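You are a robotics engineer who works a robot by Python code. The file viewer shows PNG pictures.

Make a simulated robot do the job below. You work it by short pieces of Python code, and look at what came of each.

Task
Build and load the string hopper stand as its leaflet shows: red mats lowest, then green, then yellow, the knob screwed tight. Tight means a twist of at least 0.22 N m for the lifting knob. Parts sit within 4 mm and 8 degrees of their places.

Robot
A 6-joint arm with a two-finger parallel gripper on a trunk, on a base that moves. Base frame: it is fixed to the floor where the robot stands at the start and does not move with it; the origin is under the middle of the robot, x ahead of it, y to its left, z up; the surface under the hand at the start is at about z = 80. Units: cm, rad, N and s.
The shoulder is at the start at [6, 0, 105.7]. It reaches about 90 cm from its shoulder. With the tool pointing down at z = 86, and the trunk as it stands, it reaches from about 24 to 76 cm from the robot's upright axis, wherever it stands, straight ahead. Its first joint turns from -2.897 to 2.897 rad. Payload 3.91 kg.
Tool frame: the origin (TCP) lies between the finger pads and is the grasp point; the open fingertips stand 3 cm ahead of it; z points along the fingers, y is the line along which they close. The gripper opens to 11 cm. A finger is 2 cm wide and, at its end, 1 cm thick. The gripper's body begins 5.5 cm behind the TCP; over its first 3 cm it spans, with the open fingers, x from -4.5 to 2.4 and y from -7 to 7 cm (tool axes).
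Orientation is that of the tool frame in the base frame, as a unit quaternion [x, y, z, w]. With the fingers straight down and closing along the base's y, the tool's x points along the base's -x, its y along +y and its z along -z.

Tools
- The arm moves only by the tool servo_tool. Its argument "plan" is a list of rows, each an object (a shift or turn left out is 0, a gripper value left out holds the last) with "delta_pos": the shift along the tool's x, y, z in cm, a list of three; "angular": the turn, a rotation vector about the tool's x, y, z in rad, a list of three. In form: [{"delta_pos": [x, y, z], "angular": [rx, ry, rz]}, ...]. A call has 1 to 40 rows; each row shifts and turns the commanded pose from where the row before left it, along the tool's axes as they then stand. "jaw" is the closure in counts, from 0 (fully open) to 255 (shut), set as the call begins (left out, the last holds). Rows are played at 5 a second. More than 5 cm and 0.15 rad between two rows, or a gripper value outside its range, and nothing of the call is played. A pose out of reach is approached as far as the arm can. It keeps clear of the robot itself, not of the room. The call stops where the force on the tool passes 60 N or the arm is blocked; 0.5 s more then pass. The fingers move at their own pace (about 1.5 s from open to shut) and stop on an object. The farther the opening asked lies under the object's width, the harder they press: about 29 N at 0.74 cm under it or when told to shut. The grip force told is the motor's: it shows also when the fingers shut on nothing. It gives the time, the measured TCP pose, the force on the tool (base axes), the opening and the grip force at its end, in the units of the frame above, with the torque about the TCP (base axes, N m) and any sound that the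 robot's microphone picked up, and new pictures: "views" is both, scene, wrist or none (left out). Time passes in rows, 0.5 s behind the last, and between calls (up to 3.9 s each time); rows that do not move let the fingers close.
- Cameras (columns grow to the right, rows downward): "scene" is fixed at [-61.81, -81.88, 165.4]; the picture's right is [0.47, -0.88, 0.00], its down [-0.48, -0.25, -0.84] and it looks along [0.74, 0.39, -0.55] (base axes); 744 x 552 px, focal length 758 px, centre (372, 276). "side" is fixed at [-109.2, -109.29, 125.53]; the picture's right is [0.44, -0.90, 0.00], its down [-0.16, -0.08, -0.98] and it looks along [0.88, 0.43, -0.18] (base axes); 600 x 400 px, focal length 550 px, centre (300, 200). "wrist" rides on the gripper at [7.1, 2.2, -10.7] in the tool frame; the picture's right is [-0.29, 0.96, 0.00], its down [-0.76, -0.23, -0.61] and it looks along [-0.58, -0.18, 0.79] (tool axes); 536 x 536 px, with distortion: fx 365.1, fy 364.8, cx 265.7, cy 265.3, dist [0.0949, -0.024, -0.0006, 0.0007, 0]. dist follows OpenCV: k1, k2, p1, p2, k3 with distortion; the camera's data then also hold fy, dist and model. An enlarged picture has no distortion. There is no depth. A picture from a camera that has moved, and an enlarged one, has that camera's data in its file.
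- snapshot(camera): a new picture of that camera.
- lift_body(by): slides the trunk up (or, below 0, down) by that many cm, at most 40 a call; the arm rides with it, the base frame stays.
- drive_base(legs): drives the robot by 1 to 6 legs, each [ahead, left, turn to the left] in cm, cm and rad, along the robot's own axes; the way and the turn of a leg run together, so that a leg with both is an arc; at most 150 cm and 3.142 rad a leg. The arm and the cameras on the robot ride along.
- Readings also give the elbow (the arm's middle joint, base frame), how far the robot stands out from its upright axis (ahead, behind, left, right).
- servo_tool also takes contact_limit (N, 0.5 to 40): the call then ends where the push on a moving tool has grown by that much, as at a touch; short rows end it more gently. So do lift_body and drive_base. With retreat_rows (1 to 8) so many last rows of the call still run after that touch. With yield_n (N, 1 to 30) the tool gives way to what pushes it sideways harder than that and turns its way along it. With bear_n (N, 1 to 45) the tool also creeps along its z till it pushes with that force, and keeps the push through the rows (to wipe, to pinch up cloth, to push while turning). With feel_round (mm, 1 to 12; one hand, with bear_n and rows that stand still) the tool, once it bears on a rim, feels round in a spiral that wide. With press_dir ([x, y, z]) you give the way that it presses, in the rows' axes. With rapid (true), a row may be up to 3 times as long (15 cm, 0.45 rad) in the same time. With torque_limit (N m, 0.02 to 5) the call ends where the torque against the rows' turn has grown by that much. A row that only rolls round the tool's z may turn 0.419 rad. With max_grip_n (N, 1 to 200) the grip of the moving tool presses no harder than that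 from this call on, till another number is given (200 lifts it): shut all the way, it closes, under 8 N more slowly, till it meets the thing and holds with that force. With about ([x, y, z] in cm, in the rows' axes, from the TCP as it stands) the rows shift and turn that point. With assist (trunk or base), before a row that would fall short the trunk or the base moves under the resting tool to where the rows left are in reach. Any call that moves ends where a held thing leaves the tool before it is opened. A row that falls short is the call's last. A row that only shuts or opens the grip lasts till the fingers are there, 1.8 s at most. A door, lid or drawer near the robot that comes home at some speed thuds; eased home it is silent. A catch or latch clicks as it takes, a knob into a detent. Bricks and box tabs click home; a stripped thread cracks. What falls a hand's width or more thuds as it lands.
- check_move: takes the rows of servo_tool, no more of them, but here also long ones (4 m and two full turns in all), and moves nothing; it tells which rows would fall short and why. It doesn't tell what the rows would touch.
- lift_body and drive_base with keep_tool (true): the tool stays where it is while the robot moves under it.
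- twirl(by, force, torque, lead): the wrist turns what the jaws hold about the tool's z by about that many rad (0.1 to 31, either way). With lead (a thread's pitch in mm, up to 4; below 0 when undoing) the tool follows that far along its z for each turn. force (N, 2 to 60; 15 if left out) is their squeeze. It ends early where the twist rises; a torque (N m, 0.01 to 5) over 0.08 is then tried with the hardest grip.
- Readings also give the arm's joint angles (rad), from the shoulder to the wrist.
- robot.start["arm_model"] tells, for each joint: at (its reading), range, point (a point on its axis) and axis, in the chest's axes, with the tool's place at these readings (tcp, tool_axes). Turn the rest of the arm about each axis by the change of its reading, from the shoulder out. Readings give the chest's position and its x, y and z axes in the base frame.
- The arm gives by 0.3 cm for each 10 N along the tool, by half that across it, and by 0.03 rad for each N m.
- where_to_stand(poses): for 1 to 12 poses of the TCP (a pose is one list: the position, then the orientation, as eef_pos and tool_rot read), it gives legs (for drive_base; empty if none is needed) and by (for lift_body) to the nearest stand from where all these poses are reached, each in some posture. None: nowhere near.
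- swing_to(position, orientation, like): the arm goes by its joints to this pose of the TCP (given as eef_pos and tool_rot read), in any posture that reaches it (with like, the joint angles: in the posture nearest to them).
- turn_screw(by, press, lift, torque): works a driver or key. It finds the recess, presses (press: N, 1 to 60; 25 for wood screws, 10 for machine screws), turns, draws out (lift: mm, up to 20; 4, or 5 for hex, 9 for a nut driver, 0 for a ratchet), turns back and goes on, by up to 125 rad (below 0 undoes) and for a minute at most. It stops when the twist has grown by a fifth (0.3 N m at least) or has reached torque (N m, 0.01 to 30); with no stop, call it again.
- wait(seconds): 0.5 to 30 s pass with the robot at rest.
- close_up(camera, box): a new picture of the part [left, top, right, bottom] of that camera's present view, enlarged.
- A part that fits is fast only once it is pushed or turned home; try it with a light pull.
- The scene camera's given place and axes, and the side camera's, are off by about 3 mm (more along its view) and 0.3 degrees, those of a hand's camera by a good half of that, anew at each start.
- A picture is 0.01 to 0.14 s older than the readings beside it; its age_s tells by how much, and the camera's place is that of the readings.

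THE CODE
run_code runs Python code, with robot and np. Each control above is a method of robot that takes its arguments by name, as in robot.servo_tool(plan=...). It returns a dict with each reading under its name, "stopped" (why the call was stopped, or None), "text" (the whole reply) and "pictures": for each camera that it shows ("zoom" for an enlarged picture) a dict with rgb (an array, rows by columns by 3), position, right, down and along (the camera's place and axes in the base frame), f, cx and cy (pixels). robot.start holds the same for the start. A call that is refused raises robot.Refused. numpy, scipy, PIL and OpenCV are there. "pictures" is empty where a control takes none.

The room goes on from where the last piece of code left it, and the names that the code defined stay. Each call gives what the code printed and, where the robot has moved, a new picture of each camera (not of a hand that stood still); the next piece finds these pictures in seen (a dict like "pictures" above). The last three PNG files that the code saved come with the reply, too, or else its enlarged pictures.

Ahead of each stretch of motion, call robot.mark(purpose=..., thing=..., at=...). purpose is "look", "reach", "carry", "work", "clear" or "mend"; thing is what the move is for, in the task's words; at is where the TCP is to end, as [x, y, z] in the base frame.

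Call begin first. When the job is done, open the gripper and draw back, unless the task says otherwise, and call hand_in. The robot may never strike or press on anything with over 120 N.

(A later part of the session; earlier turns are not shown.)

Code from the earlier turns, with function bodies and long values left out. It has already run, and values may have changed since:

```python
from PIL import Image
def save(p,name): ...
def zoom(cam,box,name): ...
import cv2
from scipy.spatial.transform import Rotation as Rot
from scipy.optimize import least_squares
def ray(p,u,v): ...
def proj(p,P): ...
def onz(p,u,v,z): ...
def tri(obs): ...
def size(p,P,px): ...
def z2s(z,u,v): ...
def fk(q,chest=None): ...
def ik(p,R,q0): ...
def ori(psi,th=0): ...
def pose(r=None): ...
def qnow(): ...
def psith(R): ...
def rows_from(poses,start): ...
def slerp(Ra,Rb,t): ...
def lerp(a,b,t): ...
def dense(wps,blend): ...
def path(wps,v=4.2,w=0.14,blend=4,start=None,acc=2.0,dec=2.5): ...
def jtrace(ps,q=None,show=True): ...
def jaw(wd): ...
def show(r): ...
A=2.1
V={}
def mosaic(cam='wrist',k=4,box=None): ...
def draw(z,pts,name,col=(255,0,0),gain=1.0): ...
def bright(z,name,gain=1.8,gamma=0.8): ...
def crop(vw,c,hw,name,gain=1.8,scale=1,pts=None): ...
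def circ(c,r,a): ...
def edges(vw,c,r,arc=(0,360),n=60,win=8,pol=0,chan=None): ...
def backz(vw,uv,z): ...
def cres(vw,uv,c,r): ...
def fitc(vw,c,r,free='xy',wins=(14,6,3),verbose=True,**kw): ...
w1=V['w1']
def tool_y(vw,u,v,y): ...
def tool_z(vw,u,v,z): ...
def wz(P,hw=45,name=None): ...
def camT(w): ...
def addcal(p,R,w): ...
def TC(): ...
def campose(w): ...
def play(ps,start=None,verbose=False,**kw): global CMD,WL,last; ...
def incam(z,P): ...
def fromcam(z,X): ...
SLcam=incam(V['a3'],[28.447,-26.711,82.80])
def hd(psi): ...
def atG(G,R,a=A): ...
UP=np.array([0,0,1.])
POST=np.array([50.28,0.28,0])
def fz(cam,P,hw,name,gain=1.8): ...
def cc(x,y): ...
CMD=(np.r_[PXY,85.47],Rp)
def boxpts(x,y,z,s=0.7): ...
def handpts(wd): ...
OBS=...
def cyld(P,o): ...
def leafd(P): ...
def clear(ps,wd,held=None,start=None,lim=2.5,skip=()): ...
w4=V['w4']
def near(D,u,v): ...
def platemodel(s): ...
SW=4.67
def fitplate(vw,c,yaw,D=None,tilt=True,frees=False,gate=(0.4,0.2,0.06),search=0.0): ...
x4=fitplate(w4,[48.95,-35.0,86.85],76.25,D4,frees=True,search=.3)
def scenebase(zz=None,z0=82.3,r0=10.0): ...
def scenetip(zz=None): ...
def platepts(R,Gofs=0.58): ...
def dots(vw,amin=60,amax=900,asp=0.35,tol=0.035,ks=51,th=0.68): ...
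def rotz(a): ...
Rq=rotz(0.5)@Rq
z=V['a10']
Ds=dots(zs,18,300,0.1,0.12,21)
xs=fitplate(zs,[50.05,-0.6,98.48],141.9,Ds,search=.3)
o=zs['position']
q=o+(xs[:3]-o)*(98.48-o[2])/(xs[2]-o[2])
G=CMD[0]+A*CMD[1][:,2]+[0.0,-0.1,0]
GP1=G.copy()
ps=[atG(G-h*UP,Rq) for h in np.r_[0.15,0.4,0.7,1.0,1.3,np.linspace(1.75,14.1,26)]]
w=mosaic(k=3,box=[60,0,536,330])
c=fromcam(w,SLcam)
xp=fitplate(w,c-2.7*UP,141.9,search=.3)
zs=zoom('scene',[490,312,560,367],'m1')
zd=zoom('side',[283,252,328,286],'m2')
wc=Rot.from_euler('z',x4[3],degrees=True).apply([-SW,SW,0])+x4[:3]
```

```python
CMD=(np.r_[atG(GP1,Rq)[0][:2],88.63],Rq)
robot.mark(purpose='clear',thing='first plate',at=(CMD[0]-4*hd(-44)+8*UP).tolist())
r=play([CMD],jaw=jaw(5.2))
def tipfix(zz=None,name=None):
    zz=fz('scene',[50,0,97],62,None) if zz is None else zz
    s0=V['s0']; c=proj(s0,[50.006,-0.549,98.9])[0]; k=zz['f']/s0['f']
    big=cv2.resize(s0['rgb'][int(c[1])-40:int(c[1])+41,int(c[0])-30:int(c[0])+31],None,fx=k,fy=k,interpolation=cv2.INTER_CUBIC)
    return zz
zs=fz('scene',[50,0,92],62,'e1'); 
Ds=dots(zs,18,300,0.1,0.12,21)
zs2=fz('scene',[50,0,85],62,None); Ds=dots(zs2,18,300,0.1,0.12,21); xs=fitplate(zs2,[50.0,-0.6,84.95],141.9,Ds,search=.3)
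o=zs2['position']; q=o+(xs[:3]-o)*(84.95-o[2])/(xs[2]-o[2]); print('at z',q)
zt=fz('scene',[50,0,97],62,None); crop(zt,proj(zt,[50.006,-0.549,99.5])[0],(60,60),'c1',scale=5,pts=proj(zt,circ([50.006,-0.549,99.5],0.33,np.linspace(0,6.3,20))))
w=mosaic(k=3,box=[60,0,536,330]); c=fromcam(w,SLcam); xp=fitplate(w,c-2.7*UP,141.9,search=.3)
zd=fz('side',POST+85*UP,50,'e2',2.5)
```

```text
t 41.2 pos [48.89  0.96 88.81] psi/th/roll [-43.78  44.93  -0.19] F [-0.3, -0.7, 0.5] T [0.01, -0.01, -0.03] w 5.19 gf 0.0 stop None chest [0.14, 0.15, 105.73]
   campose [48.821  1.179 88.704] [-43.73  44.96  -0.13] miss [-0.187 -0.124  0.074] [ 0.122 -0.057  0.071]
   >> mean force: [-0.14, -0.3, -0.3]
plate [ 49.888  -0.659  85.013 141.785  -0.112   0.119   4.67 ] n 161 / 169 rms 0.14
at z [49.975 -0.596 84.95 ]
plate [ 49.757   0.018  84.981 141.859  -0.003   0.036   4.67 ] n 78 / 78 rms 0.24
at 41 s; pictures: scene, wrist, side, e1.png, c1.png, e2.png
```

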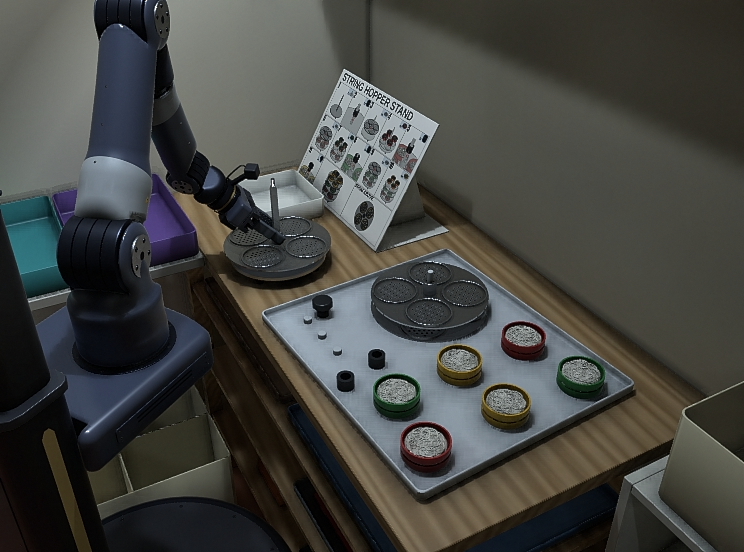

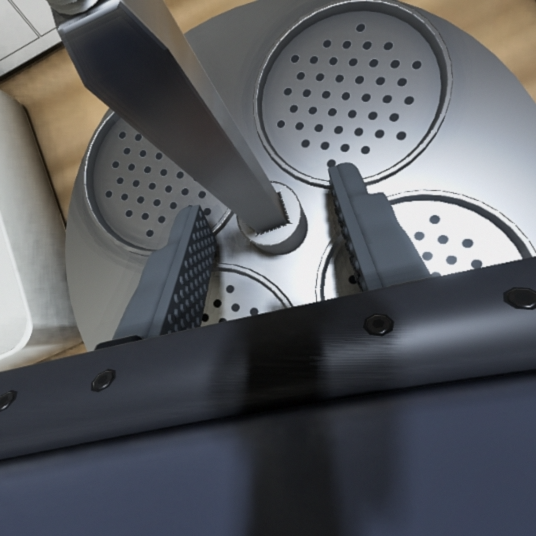

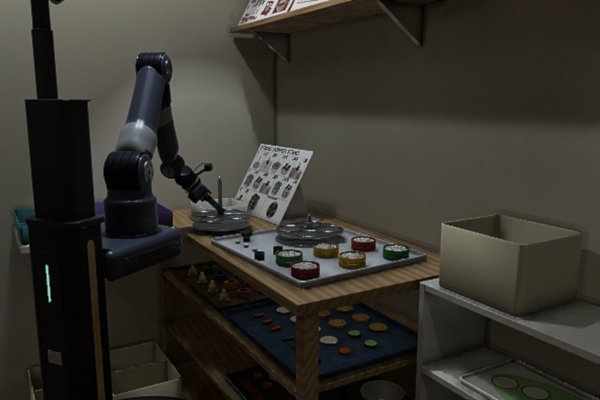

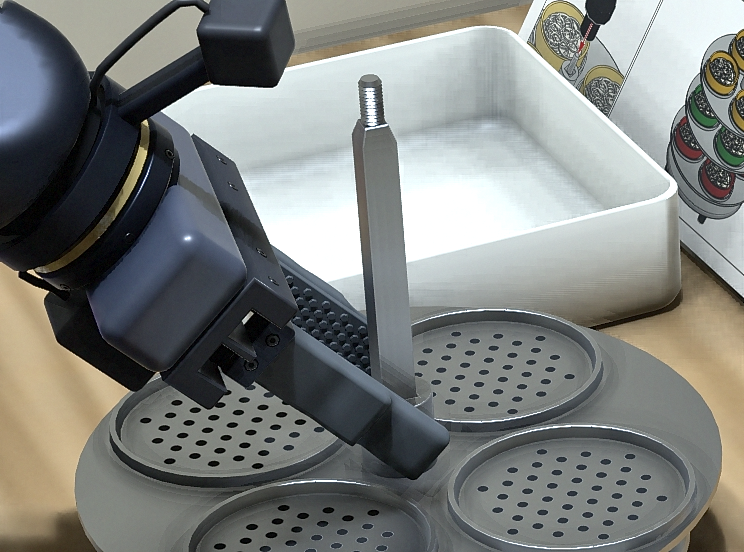

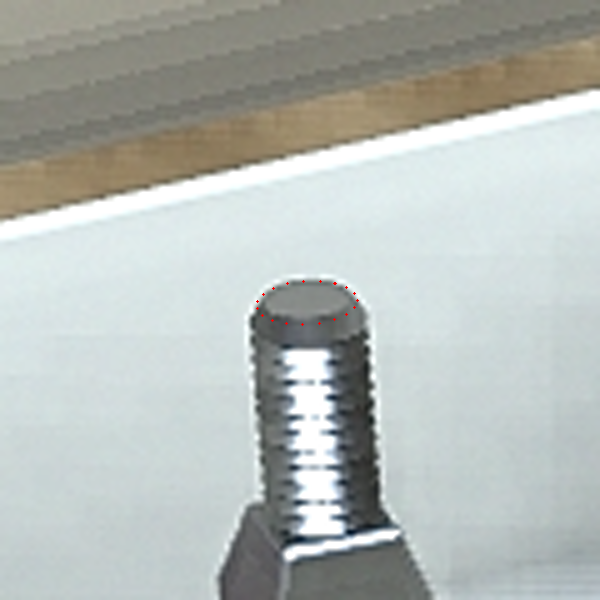

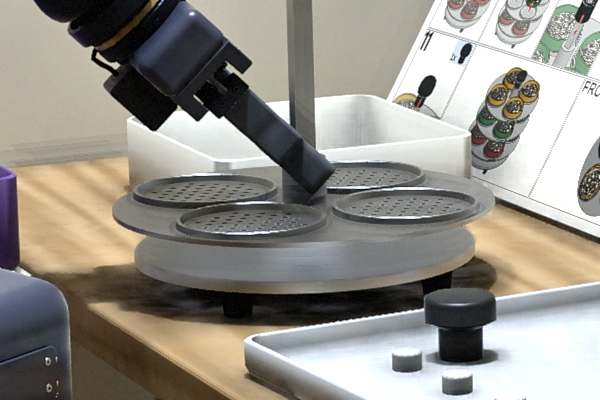

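```python
s0=V['s0']; CH={'r':(1,-.5,-.5),'g':(-.5,1,-.5),'y':(.5,.5,-1)}
pairs=[]  # true point, scene ray pixel (in s0)
def sp(P): return proj(s0,P)[0]
for T,g in[([28.445,-26.65,82.72],[28.627,-27.264,82.7]),([28.95,-34.28,82.72],[29.14,-34.834,82.7]),([21.375,-32.36,82.72],[21.561,-32.923,82.7])]:
    x,_=fitc(s0,g,1.5,'xy',wins=(5,3),arc=(-50,130),pol=1); pairs.append((T,sp(x[:3])))
pairs.append(([49.94,0.08,99.55],sp([50.006,-0.549,99.5]))); pairs.append(([49.87,0.04,84.98],sp([49.975,-0.596,84.95])))
Ds=dots(s0,15,300,0.1,0.12,21); xs=fitplate(s0,[48.95,-35.7,86.9],76.25,Ds,search=.45); pairs.append(([48.95,-35.06,86.95],sp(xs[:3])))
def corr(vw,x):
    Rm=Rot.from_rotvec(x[3:]).as_matrix(); o=dict(vw); o['position']=vw['position']+x[:3]
    for k in('right','down','along'): o[k]=Rm@vw[k]
    return o
f=lambda x: np.r_[np.concatenate([(proj(corr(s0,x),T)[0]-uv)/2.0 for T,uv in pairs]),x[:3]/0.3,x[3:]/0.005]
s=least_squares(f,np.zeros(6)); SC=s.x; print(SC,s.fun*2)
s0c=corr(s0,SC)
for nm,vw,g,arc in[('g1',w1,[21.3,-41.7,84],(0,360)),('y1',w1,[33.1,-47.8,84],(40,170)),('r2',w4,[44.5,-55.2,84],(0,180)),('y1',w4,[33.1,-47.8,84],(-20,130))]:
    for zz in (83.8,84.1): print(nm,end=' '); fitc(vw,[g[0],g[1],zz],3.7,'xyr',wins=(14,6,3),arc=arc,pol=1,chan=CH[nm[0]])
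MP={}
for nm in['g1','r1','y1','y2','r2','g2']:
    g=OBS[nm]
    for zz in (83.8,84.1): print(nm,end=' '); x,_=fitc(s0c,[g[0],g[1],zz],3.95,'xyr',wins=(12,5,3),arc=(-70,110),pol=-1,chan=CH[nm[0]])
```

```text
fit [ 28.564 -27.275  82.7     1.5  ] n 60 / 60 rms 0.12
fit [ 29.07  -34.872  82.7     1.5  ] n 60 / 60 rms 0.12
fit [ 21.539 -32.924  82.7     1.5  ] n 60 / 60 rms 0.12
plate [ 48.873 -35.881  86.984  76.194  -0.11    0.121   4.67 ] n 164 / 214 rms 0.11
[-0.014  0.243 -0.107  0.002 -0.     0.002] [-0.454  0.159  0.178  0.372 -0.129  1.267  1.43  -0.189  1.278  0.609 -2.442 -2.327 -0.095  1.618 -0.715  0.842 -0.09   0.857]
g1 fit [ 21.533 -41.736  83.8     3.548] n 39 / 39 rms 0.20
g1 fit [ 21.586 -41.508  84.1     3.503] n 39 / 39 rms 0.20
y1 fit [ 33.473 -47.727  83.8     3.56 ] n 47 / 47 rms 0.20
y1 fit [ 33.374 -47.419  84.1     3.51 ] n 47 / 47 rms 0.19
r2 fit [ 45.05  -54.804  83.8     3.517] n 54 / 54 rms 0.18
r2 fit [ 44.728 -54.687  84.1     3.305] n 15 / 23 rms 0.80
y1 fit [ 33.571 -47.426  83.8     3.521] n 56 / 56 rms 0.20
y1 fit [ 32.523 -48.498  84.1     4.44 ] n 11 / 18 rms 0.58
g1 fit [ 21.514 -41.794  83.8     3.794] n 60 / 60 rms 0.06
g1 fit [ 21.208 -41.941  84.1     3.78 ] n 60 / 60 rms 0.06
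r1 fit [ 13.438 -50.653  83.8     3.797] n 60 / 60 rms 0.10
r1 fit [ 13.161 -50.767  84.1     3.784] n 60 / 60 rms 0.11
y1 fit [ 33.428 -47.768  83.8     3.793] n 60 / 60 rms 0.08
y1 fit [ 33.076 -47.893  84.1     3.779] n 60 / 60 rms 0.07
y2 fit [ 27.419 -58.178  83.8     3.794] n 60 / 60 rms 0.06
y2 fit [ 27.092 -58.265  84.1     3.779] n 60 / 60 rms 0.06
r2 fit [ 44.948 -55.2    83.8     3.789] n 60 / 60 rms 0.03
r2 fit [ 44.555 -55.297  84.1     3.775] n 60 / 60 rms 0.03
g2 fit [ 39.927 -66.833  83.8     3.793] n 60 / 60 rms 0.11
g2 fit [ 39.553 -66.886  84.1     3.778] n 60 / 60 rms 0.12
at 41 s; pictures: none, as the robot has not moved
```

```python
MP={'g1':[21.52,-41.76],'r1':[13.44,-50.62],'y1':[33.48,-47.65],'y2':[27.42,-58.13],'r2':[45.0,-55.0],'g2':[39.95,-66.75]}
for k,v in MP.items(): OBS[k]=[v[0],v[1],3.8,83.85]
PC=np.array([49.9,0.05,0]); OBS['post'][:2]=PC[:2]; OBS['base']=[49.9,0.05,11.1,85.45]; OBS['sthub']=[49.9,0.05,1.32,87.7]
OBS['plates']=[48.95,-35.05,11.1,84.4]; OBS['hub']=[48.95,-35.05,1.3,86.6]
AM_=2.5
def matG(top,R,dep=0.5): return (np.array(top,float)-dep*UP-AM_*R[:,2],R)
Rm=ori(-80)
wps=[(CMD[0]-4*hd(-44)+6*UP,Rq),atG([44,0,103],ori(-50,42)),atG([44,-25,102],ori(-68,22)),matG(np.r_[MP['r2'],83.8+4.2],Rm)]
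ps=path(wps,start=CMD,blend=[4,7,12]); jtrace(ps); clear(ps,5.2); clear(ps[4:],9.6,start=ps[3]); print(np.array([p+A*R[:,2] for p,R in ps]))
```

```text
rows 21 maxerr 0.00 max dq [0.148 0.136 0.222 0.152 0.126 0.166] 
  min [-0.428  0.192  0.383 -1.541  0.675 -2.702] max [ 0.956  1.316  2.005 -0.     1.441 -0.668] end [ 0.956  1.316  0.383 -0.     1.441 -2.702]
  clearance: finger-base 0.6@0.2, finger-sthub 1.0@0.8, finger-post 1.3@4.8
  clearance: finger-post 1.4@1.8
[[ 49.682   0.66   87.976]
 [ 48.487   1.806  90.47 ]
 [ 46.969   2.418  94.078]
 [ 45.703   1.62   97.763]
 [ 44.64   -0.34  100.991]
 [ 44.094  -3.889 102.536]
 [ 43.997  -7.827 102.666]
 [ 43.995 -11.767 102.504]
 [ 43.999 -15.697 102.294]
 [ 44.02  -19.601 101.843]
 [ 44.061 -23.462 101.133]
 [ 44.123 -27.262 100.156]
 [ 44.206 -30.984  98.922]
 [ 44.307 -34.615  97.442]
 [ 44.422 -38.168  95.781]
 [ 44.54  -41.714  94.114]
 [ 44.66  -45.259  92.451]
 [ 44.782 -48.802  90.792]
 [ 44.899 -52.167  89.22 ]
 [ 44.975 -54.292  88.23 ]
 [ 45.    -55.     87.9  ]]
at 41 s; pictures: none, as the robot has not moved
```

```python
print(robot.check_move(plan=rows_from(ps+[matG(np.r_[MP['r2'],82.2],Rm),matG(np.r_[MP['r2'],92],Rm)],CMD))['text'])
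ps=path(wps,start=CMD,blend=[4,7,12],dec=3.5); jtrace(ps); clear(ps,9.6)
```

```text
every row is in reach
rows 21 maxerr 0.00 max dq [0.153 0.129 0.202 0.156 0.114 0.171] 
  min [-0.429  0.193  0.383 -1.541  0.675 -2.702] max [ 0.956  1.316  2.004 -0.     1.441 -0.668] end [ 0.956  1.316  0.383 -0.     1.441 -2.702]
  clearance: finger-base 0.6@0.2, finger-post 1.3@5.5
at 41 s; pictures: scene, wrist, side
```

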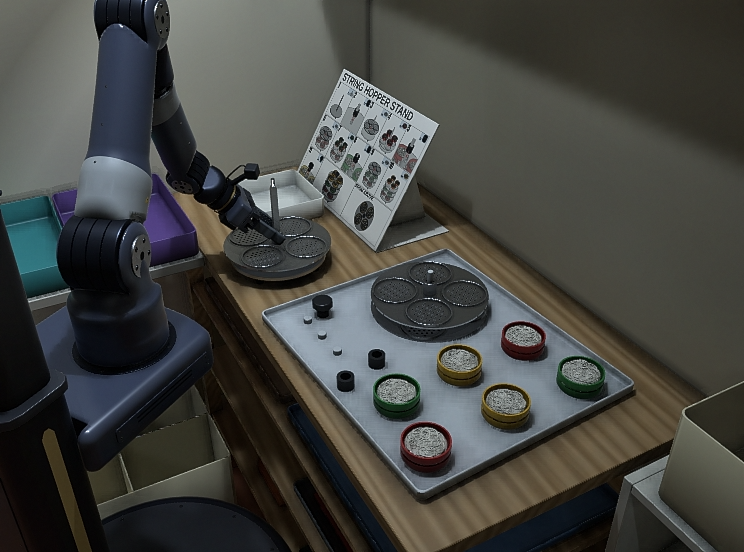

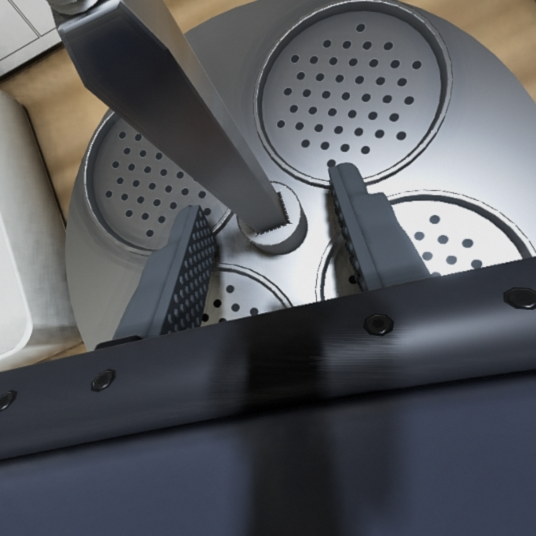

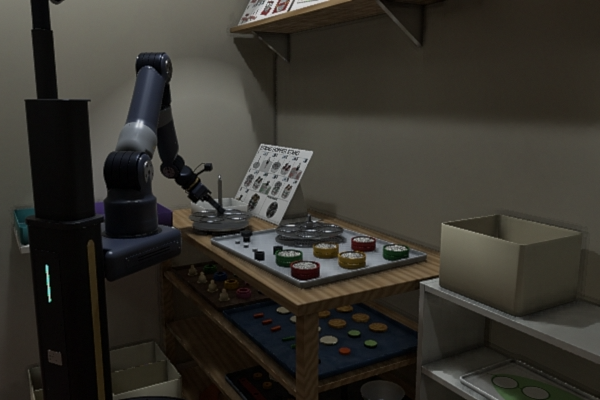

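```python
wps=[(CMD[0]-4*hd(-44)+6*UP,Rq),atG([43,1.5,103.5],ori(-50,42)),atG([43.5,-25,102],ori(-68,22)),matG(np.r_[MP['r2'],83.8+4.2],Rm)]
ps=path(wps,start=CMD,blend=[4,7,12],dec=3.5); jtrace(ps); clear(ps,9.6)
robot.mark(purpose='reach',thing='first red mat',at=matG(np.r_[MP['r2'],83.8],Rm)[0].tolist())
r=play(ps,jaw=jaw(9.6))
def meas_mat(col,g,name='a11',hw=135,free='xyz',wins=(25,10,4,3)):
    z=wz(g,hw,name); psi=psith(z['tR'])[0]
    x,uv=fitc(z,g,3.55,free,wins=wins,n=90,pol=1,chan=CH[col],arc=(psi-115,psi+115)) 
    return z,x,uv
z=wz(np.r_[MP['r2'],83.8],135,'a11')
x,uv=fitc(z,np.r_[MP['r2'],83.8],3.8,'xyz',wins=(14,6,3),n=90,pol=-1,chan=CH['r'],arc=(10,190))
x2,uv2=fitc(z,x[:3],3.55,'xyr',wins=(4,3),n=90,chan=CH['r'])
crop(z,(268,268),(268,268),'c1',pts=np.vstack([uv,uv2]),scale=2)
```

```text
rows 21 maxerr 0.00 max dq [0.16  0.132 0.206 0.16  0.116 0.166] 
  min [-0.446  0.167  0.383 -1.541  0.675 -2.702] max [ 0.956  1.316  2.007 -0.     1.441 -0.668] end [ 0.956  1.316  0.383 -0.     1.441 -2.702]
  clearance: finger-base 0.6@0.2, finger-post 2.5@5.8
t 46.4 pos [ 44.89 -55.21  90.23] psi/th/roll [-79.86   0.25  -0.06] F [1.1, 0.3, -0.3] T [0.01, 0.03, -0.03] w 9.64 gf 0.0 stop None chest [0.13, -0.09, 105.76]
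   campose [ 44.91  -55.117  90.032] [-79.91   0.16   0.09] miss [-0.09  -0.117  0.032] [-0.175  0.065  0.093]
fit [ 44.982 -55.119  83.692   3.8  ] n 90 / 90 rms 0.19
fit [ 44.984 -55.111  83.692   3.547] n 71 / 79 rms 0.32
at 46 s; pictures: scene, wrist, side, a11.png, c1.png
```

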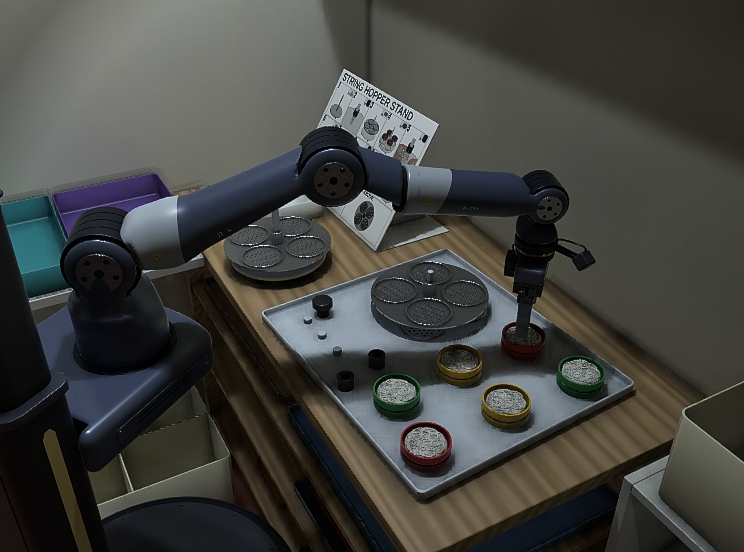

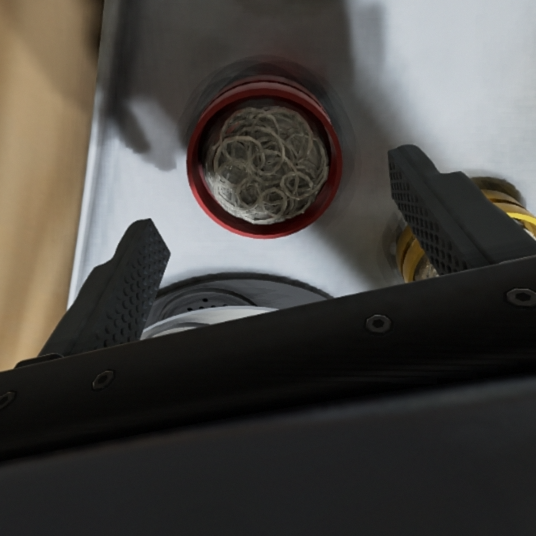

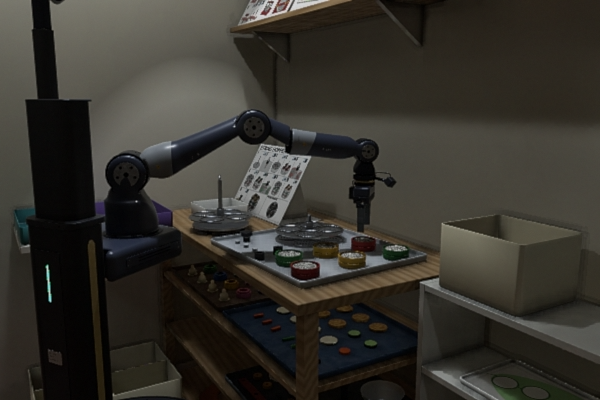

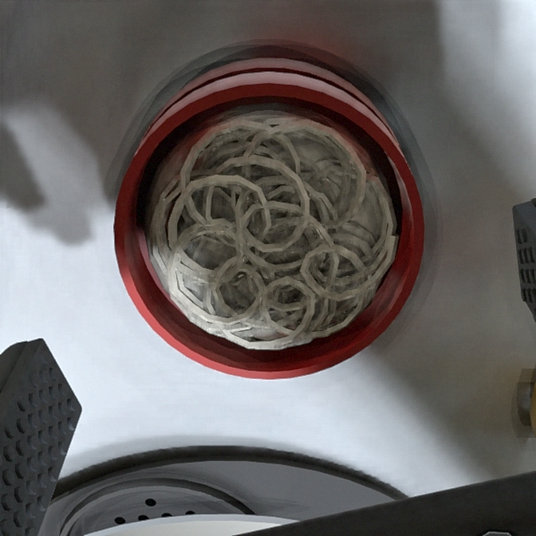

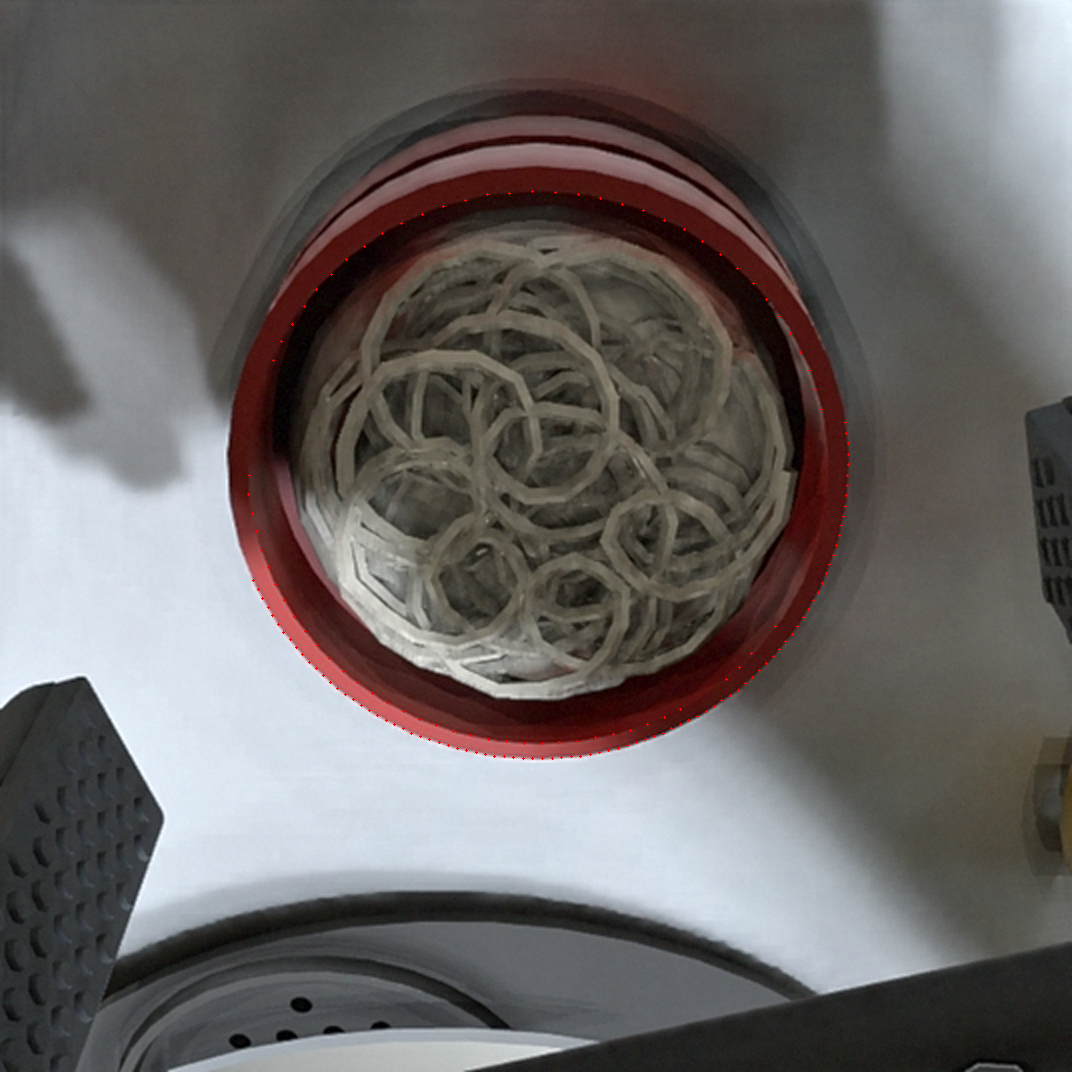

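```python
t_,M_=TC(); print('sleeve in tool',t_+M_@SLcam, t_)
YO=0.07
def meas_mat(col,g,name='a11',hw=135,wins=(14,6,3)):
    z=wz(g,hw,name); psi=psith(z['tR'])[0]
    x,uv=fitc(z,g,3.8,'xyz',wins=wins,n=90,pol=-1,chan=CH[col],arc=(psi+92,psi+268))
    x2,uv2=fitc(z,x[:3],3.55,'xyz',wins=(4,3),n=60,chan=CH[col],pol=1,arc=(psi-80,psi+80),verbose=False)
    s=least_squares(lambda c:np.r_[cres(z,uv,c,3.8),cres(z,uv2,c,3.547)],x[:3],loss='cauchy')
    print('  mat',s.x,'n',len(uv),len(uv2),'rms %.2f'%np.sqrt(np.median(s.fun**2)))
    assert len(uv)>35 and np.linalg.norm(s.x-x[:3])<0.15
    return z,s.x
def pick(nm,ztop,dep=0.5):
    global MC
    z,c=meas_mat(nm[0],np.r_[MP[nm],ztop]); assert np.linalg.norm(c-np.r_[MP[nm],ztop])<0.7
    p,R=campose(z); d=(c-dep*UP)-(p+R@[0,YO,AM_]); print('  d',d)
    Rm=CMD[1]; ps=path([(CMD[0]+d*[1,1,0.4],Rm),(CMD[0]+d,Rm)],start=CMD,v=2.2,blend=1.0,acc=1.5,dec=2)
    r=play(ps); assert not r['stopped'] and np.linalg.norm(r['wrist_force'])<4
    r=play([CMD],jaw=255,max_grip_n=12); assert 7.1<r['grip_width']<7.8
    p,R=campose(WL); z,c=meas_mat(nm[0],p+R@[0,YO,AM_]+dep*UP,'a12',170); MC=incam(z,c); print('  in tool',R.T@(c-p))
pick('r2',83.75)
```

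```text
sleeve in tool [0.272 0.104 1.67 ] [  7.097   2.16  -10.775]
fit [ 44.981 -55.122  83.698   3.8  ] n 90 / 90 rms 0.20
  mat [ 44.982 -55.111  83.684] n 90 51 rms 0.19
  d [ 0.144  0.026 -4.349]
t 47.5 pos [ 45.15 -55.31  85.69] psi/th/roll [-79.86   0.09  -0.07] F [0.2, -0.4, -0.2] T [0.02, 0.01, 0.03] w 9.64 gf 0.0 stop None chest [0.14, -0.1, 105.75]
   campose [ 45.028 -55.172  85.626] [-79.94   0.1   -0.  ] miss [-0.116 -0.198 -0.025] [-0.1   -0.022  0.064]
t 49.8 pos [ 45.18 -55.1   85.76] psi/th/roll [-79.86   0.     0.  ] F [0.7, -0.3, -0.5] T [0.02, -0.01, -0.02] w 7.45 gf 10.3 stop None chest [0.14, -0.09, 105.75]
   campose [ 45.029 -55.114  85.666] [-79.95   0.04   0.08] miss [-0.114 -0.14   0.014] [-0.055  0.074  0.054]
   >> mean force: [-0.08, -0.1, 0.09]
fit [ 44.909 -55.15   83.695   3.8  ] n 87 / 89 rms 0.37
  mat [ 44.906 -55.132  83.677] n 87 51 rms 0.15
  in tool [-0.005  0.122  1.989]
at 50 s; pictures: scene, wrist, side, a11.png, a12.png
```

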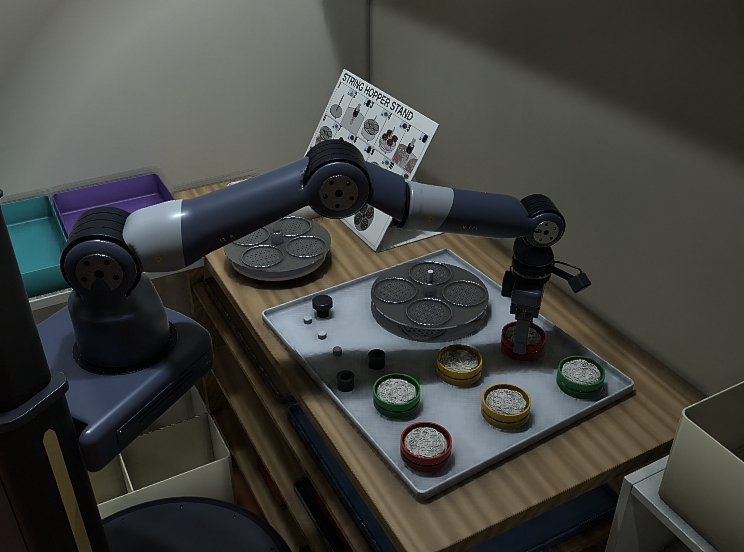

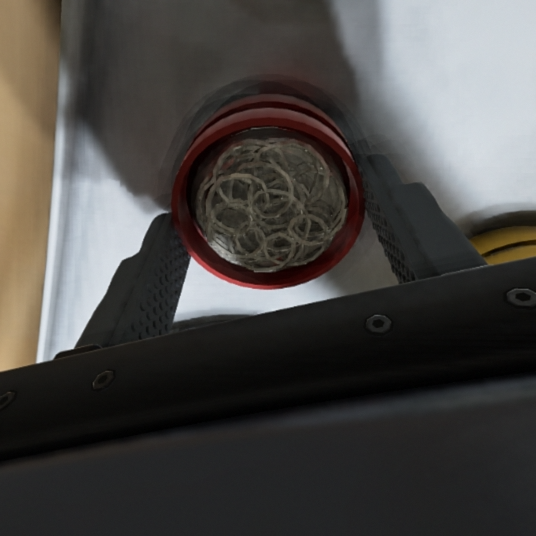

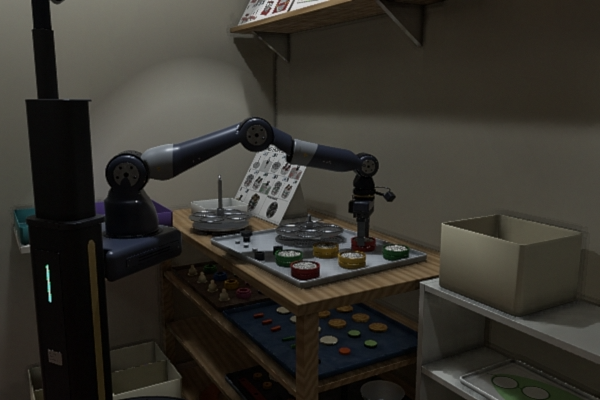

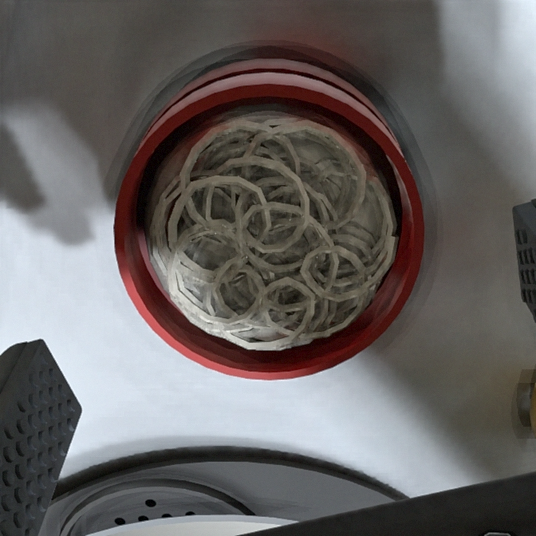

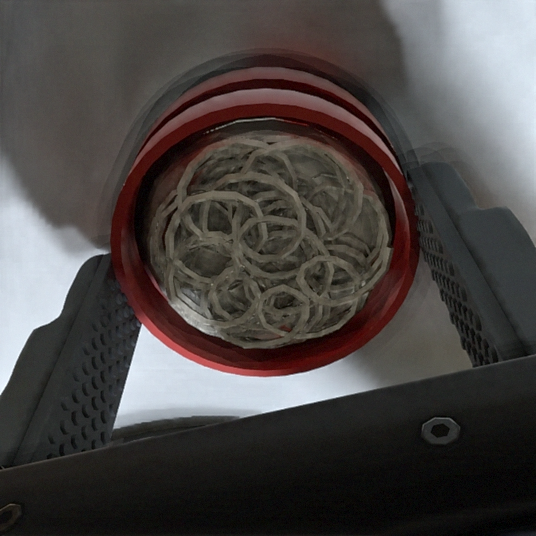

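```python
YO=0.11
def well(al,z): return PC+6.604*hd(al)+z*UP
def matpts(R,dep=0.5):
    a=np.linspace(0,2*np.pi,60); P=np.vstack([np.stack([r_*np.cos(a),r_*np.sin(a),0*a+dep+dz],1) for r_,dz in ((3.8,0),(3.8,-1.2),(3.45,-1.8),(2,-1.8),(.5,-1.8))])
    return P@R+[0,0,AM_]
OFF=np.array([0.05,0.13,-0.03])  # commanded minus read pose, on average
def plan_carry(al,psi,zs,via,th=0,dep=0.5,up=2.2,lift=5,blend=None,hi=3.5,**kw):
    Rw=ori(psi,th); top=well(al,zs+1.8)+OFF
    wps=[(CMD[0]+lift*UP,CMD[1])]+[(np.array(v[:3],float),ori(v[3],th)) for v in via]+[matG(top+(up+hi)*UP,Rw,dep),matG(top+up*UP,Rw,dep)]
    ps=path(wps,start=CMD,blend=blend or [2.5]+[12]*len(via)+[3],acc=3,dec=3,**kw); jtrace(ps); clear(ps,7.5,held=matpts(CMD[1],dep)); return ps,matG(top,Rw,dep)[0]
OBS['r2'][3]=82.3
ps,tgt=plan_carry(6.85,-10.5,85.0,[(55,-24,96,-42)])
```

```text
rows 19 maxerr 0.00 max dq [0.08  0.095 0.169 0.002 0.074 0.031] 
  min [-0.023  0.746  0.393 -0.002  0.969 -2.936] max [ 0.953  1.374  1.359 -0.     1.404 -2.698] end [-0.023  0.813  1.359 -0.001  0.969 -2.936]
  clearance: held-r2 -0.3@0.2, finger-r2 0.5@0.2, body-post 1.0@18.0, held-table 1.5@0.2, held-sthub 1.6@19.0, held-base 1.7@19.0, held-post 1.9@16.8, wrist-post 2.3@19.0, finger-table 2.3@0.2
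at 50 s; pictures: none, as the robot has not moved
```

```python
robot.mark(purpose='carry',thing='first red mat',at=tgt.tolist())
r=play(ps)
V['w7']=mosaic(k=3); bright(V['w7'],'w7',1.6)
```

```text
t 54.7 pos [56.38  0.86 91.02] psi/th/roll [-10.44   0.02   0.23] F [0.7, -0.4, -0.9] T [0.02, 0.02, 0.0] w 7.45 gf 10.2 stop None chest [0.07, 0.05, 105.67]
   campose [56.427  0.882 90.99 ] [-10.49   0.02   0.08] miss [-0.08  -0.085  0.02 ] [-0.082 -0.006  0.01 ]
at 55 s; pictures: scene, wrist, side, w7.png
```

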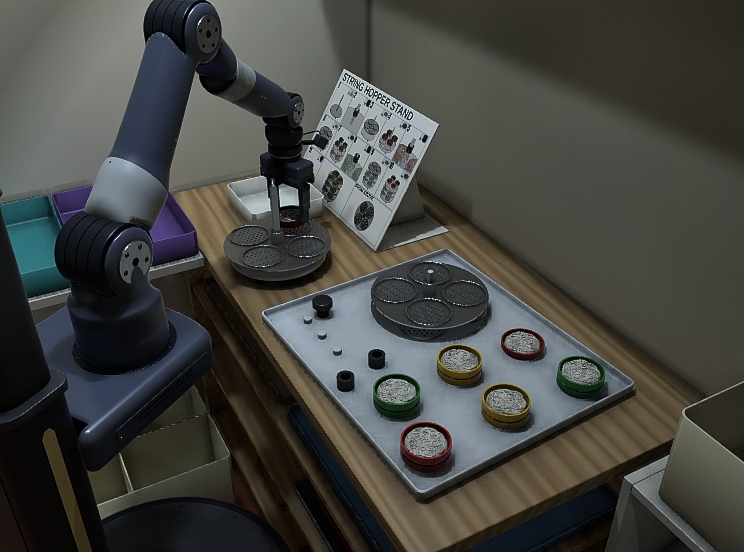

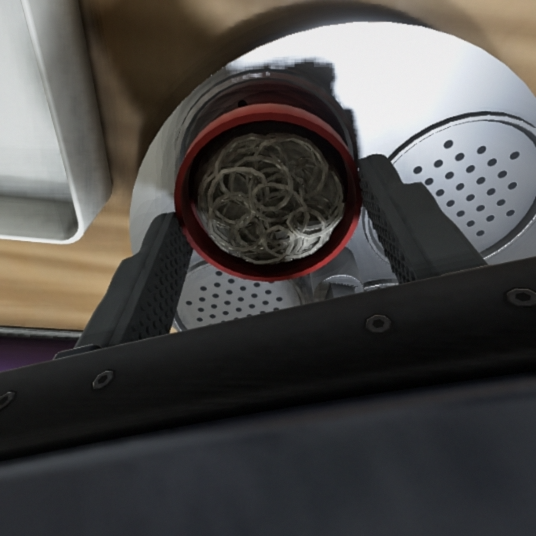

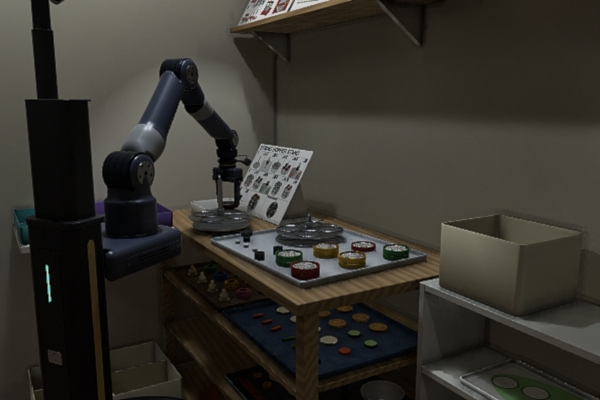

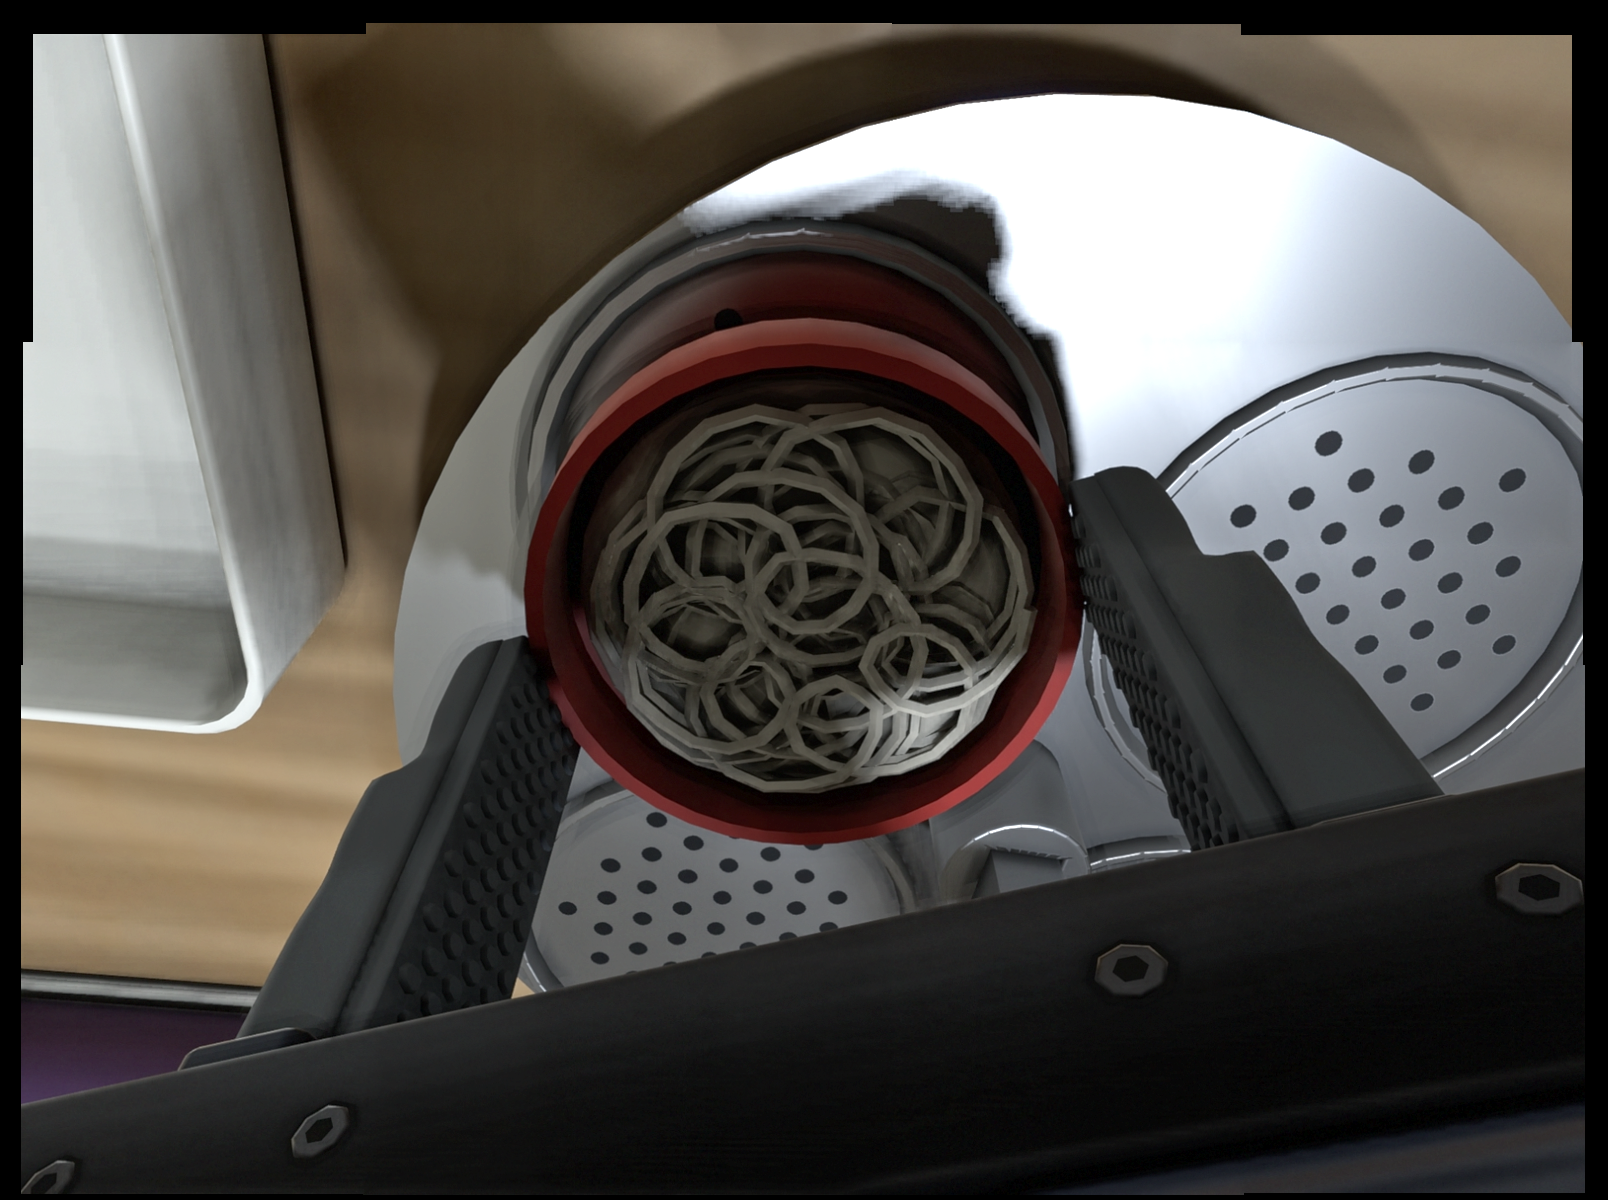

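```python
def tiltview(vw,c,rv):
    # view in a frame turned about c so that a tilted circle lies level
    Ri=Rot.from_rotvec([rv[0],rv[1],0]).as_matrix().T; o=dict(vw); o['position']=Ri@(vw['position']-c)+c
    for k in('right','down','along'): o[k]=Ri@vw[k]
    return o
def mat5(vw,col,g,wins=(30,14,6,3),rv=(0,0)):
    psi=psith(vw['tR'])[0]; x=np.r_[g,rv]
    key='_c%s'%str(CH[col]); vw[key]=vw['rgb'].astype(np.float32)@np.array(CH[col],np.float32)
    for win in wins:
        t=tiltview(vw,x[:3],x[3:])
        uo=edges(t,x[:3],3.8,arc=(psi+75,psi+285),n=90,win=win,pol=-1,chan=CH[col]); ui=edges(t,x[:3],3.547,arc=(psi-100,psi+100),n=90,win=win,pol=1,chan=CH[col])
        def f(y):
            t=tiltview(vw,y[:3],y[3:]); return np.r_[cres(t,uo,y[:3],3.8),cres(t,ui,y[:3],3.547)]
        s=least_squares(f,x,loss='cauchy',f_scale=max(.7,win/6)); x=s.x
    p,R=campose(vw); n=Rot.from_rotvec([x[3],x[4],0]).apply([0,0,1])
    print('  mat5',x[:3],'tilt deg',np.degrees(x[3:]),'about tool y %.1f'%np.degrees(np.r_[x[3:],0]@R[:,1]),'in tool',R.T@(x[:3]-p),'n',len(uo),len(ui),'med %.2f'%np.median(np.abs(s.fun)))
    return x,np.vstack([uo,ui])
w7=V['w7']; xm,uv=mat5(w7,'r',fromcam(w7,MC)); xp=fitplate(w7,PC+85*UP,141.85,dots(w7,60,900,0.2),search=.3)
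crop(w7,(800,570),(330,330),'c1',pts=uv,scale=1.5)
mat5(V['a12'],'r',fromcam(V['a12'],MC),wins=(6,3))
zd=fz('side',well(6.85,89),30,'e2',2.5); zs=fz('scene',well(6.85,89),40,'e1')
```

```text
mat5 [56.419  0.759 88.469] tilt deg [-0.179 -0.126] about tool y 0.2 in tool [0.014 0.119 2.521] n 79 75 med 0.24
plate [ 50.087  -0.075  85.066 141.818  -0.033   0.008   4.67 ] n 48 / 50 rms 0.11
  mat5 [ 44.904 -55.132  83.68 ] tilt deg [-0.095 -0.138] about tool y 0.1 in tool [-0.002  0.122  1.987] n 89 70 med 0.20
at 55 s; pictures: c1.png, e2.png, e1.png
```

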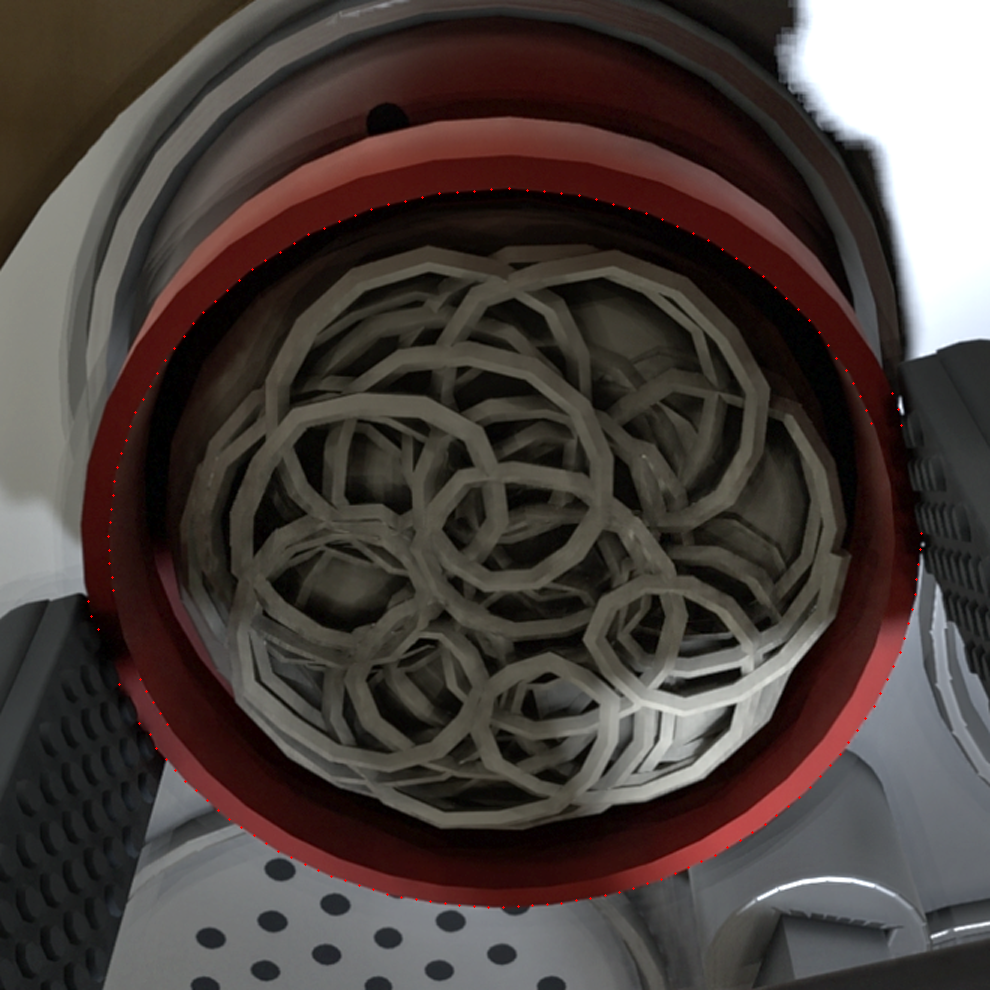

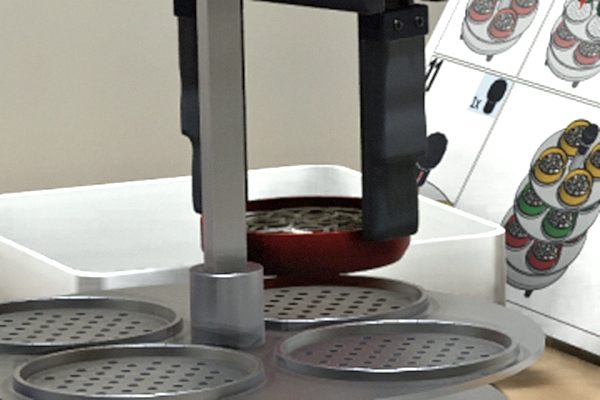

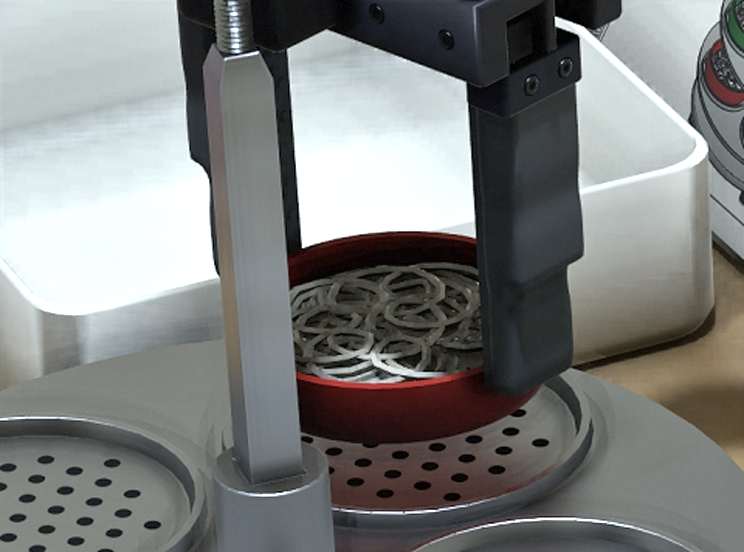

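```python
def lower(d,h,lim=2.5):
    global CMD
    p0,R=CMD; d=np.r_[d[:2],0]
    hs=np.arange(0.45,h+0.45,0.4); ps=[(p0+d*min(1,(i+1)/2)-x*UP,R) for i,x in enumerate(hs)]
    r=play(ps,contact_limit=lim)
    if r['stopped']: CMD=(np.r_[(p0+d)[:2],(CMD[0][2]+pose()[0][2])/2-0.03],R)
    print('  went down %.2f of %.2f'%(p0[2]-CMD[0][2],h)); return r
wc=xp[:3]+6.604*hd(xp[3]-135); d=wc-xm[:3]; print(d)
r=lower(d,xm[2]-1.8-xp[2])
V['w8']=mosaic(k=3); w=V['w8']; xm,uv=mat5(w,'r',fromcam(w,incam(w7,xm[:3])),wins=(14,6,3)); xp=fitplate(w,PC+85*UP,141.85,dots(w,60,900,0.2),search=.3); print(xp[:3]+6.604*hd(xp[3]-135)-xm[:3])
bright(w,'w8',1.6)
```

```text
[ 0.225 -0.05  -3.403]
t 56.0 pos [56.45  0.77 89.11] psi/th/roll [-10.44  -0.09   0.24] F [-0.2, 0.7, 1.7] T [-0.01, 0.1, -0.01] w 7.45 gf 10.3 stop None chest [0.07, 0.05, 105.68]
   campose [56.635  0.854 88.973] [-10.4   -0.06   0.17] miss [-0.097 -0.064  0.053] [-0.16   0.091  0.099]
  went down 2.05 of 1.60
  mat5 [56.635  0.729 86.452] tilt deg [-0.195  0.112] about tool y -0.1 in tool [0.026 0.114 2.522] n 79 75 med 0.23
plate [ 50.037  -0.067  84.943 141.776  -0.033   0.652   4.67 ] n 35 / 36 rms 0.57
[-0.041 -0.018 -1.508]
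at 56 s; pictures: scene, wrist, side, w8.png
```

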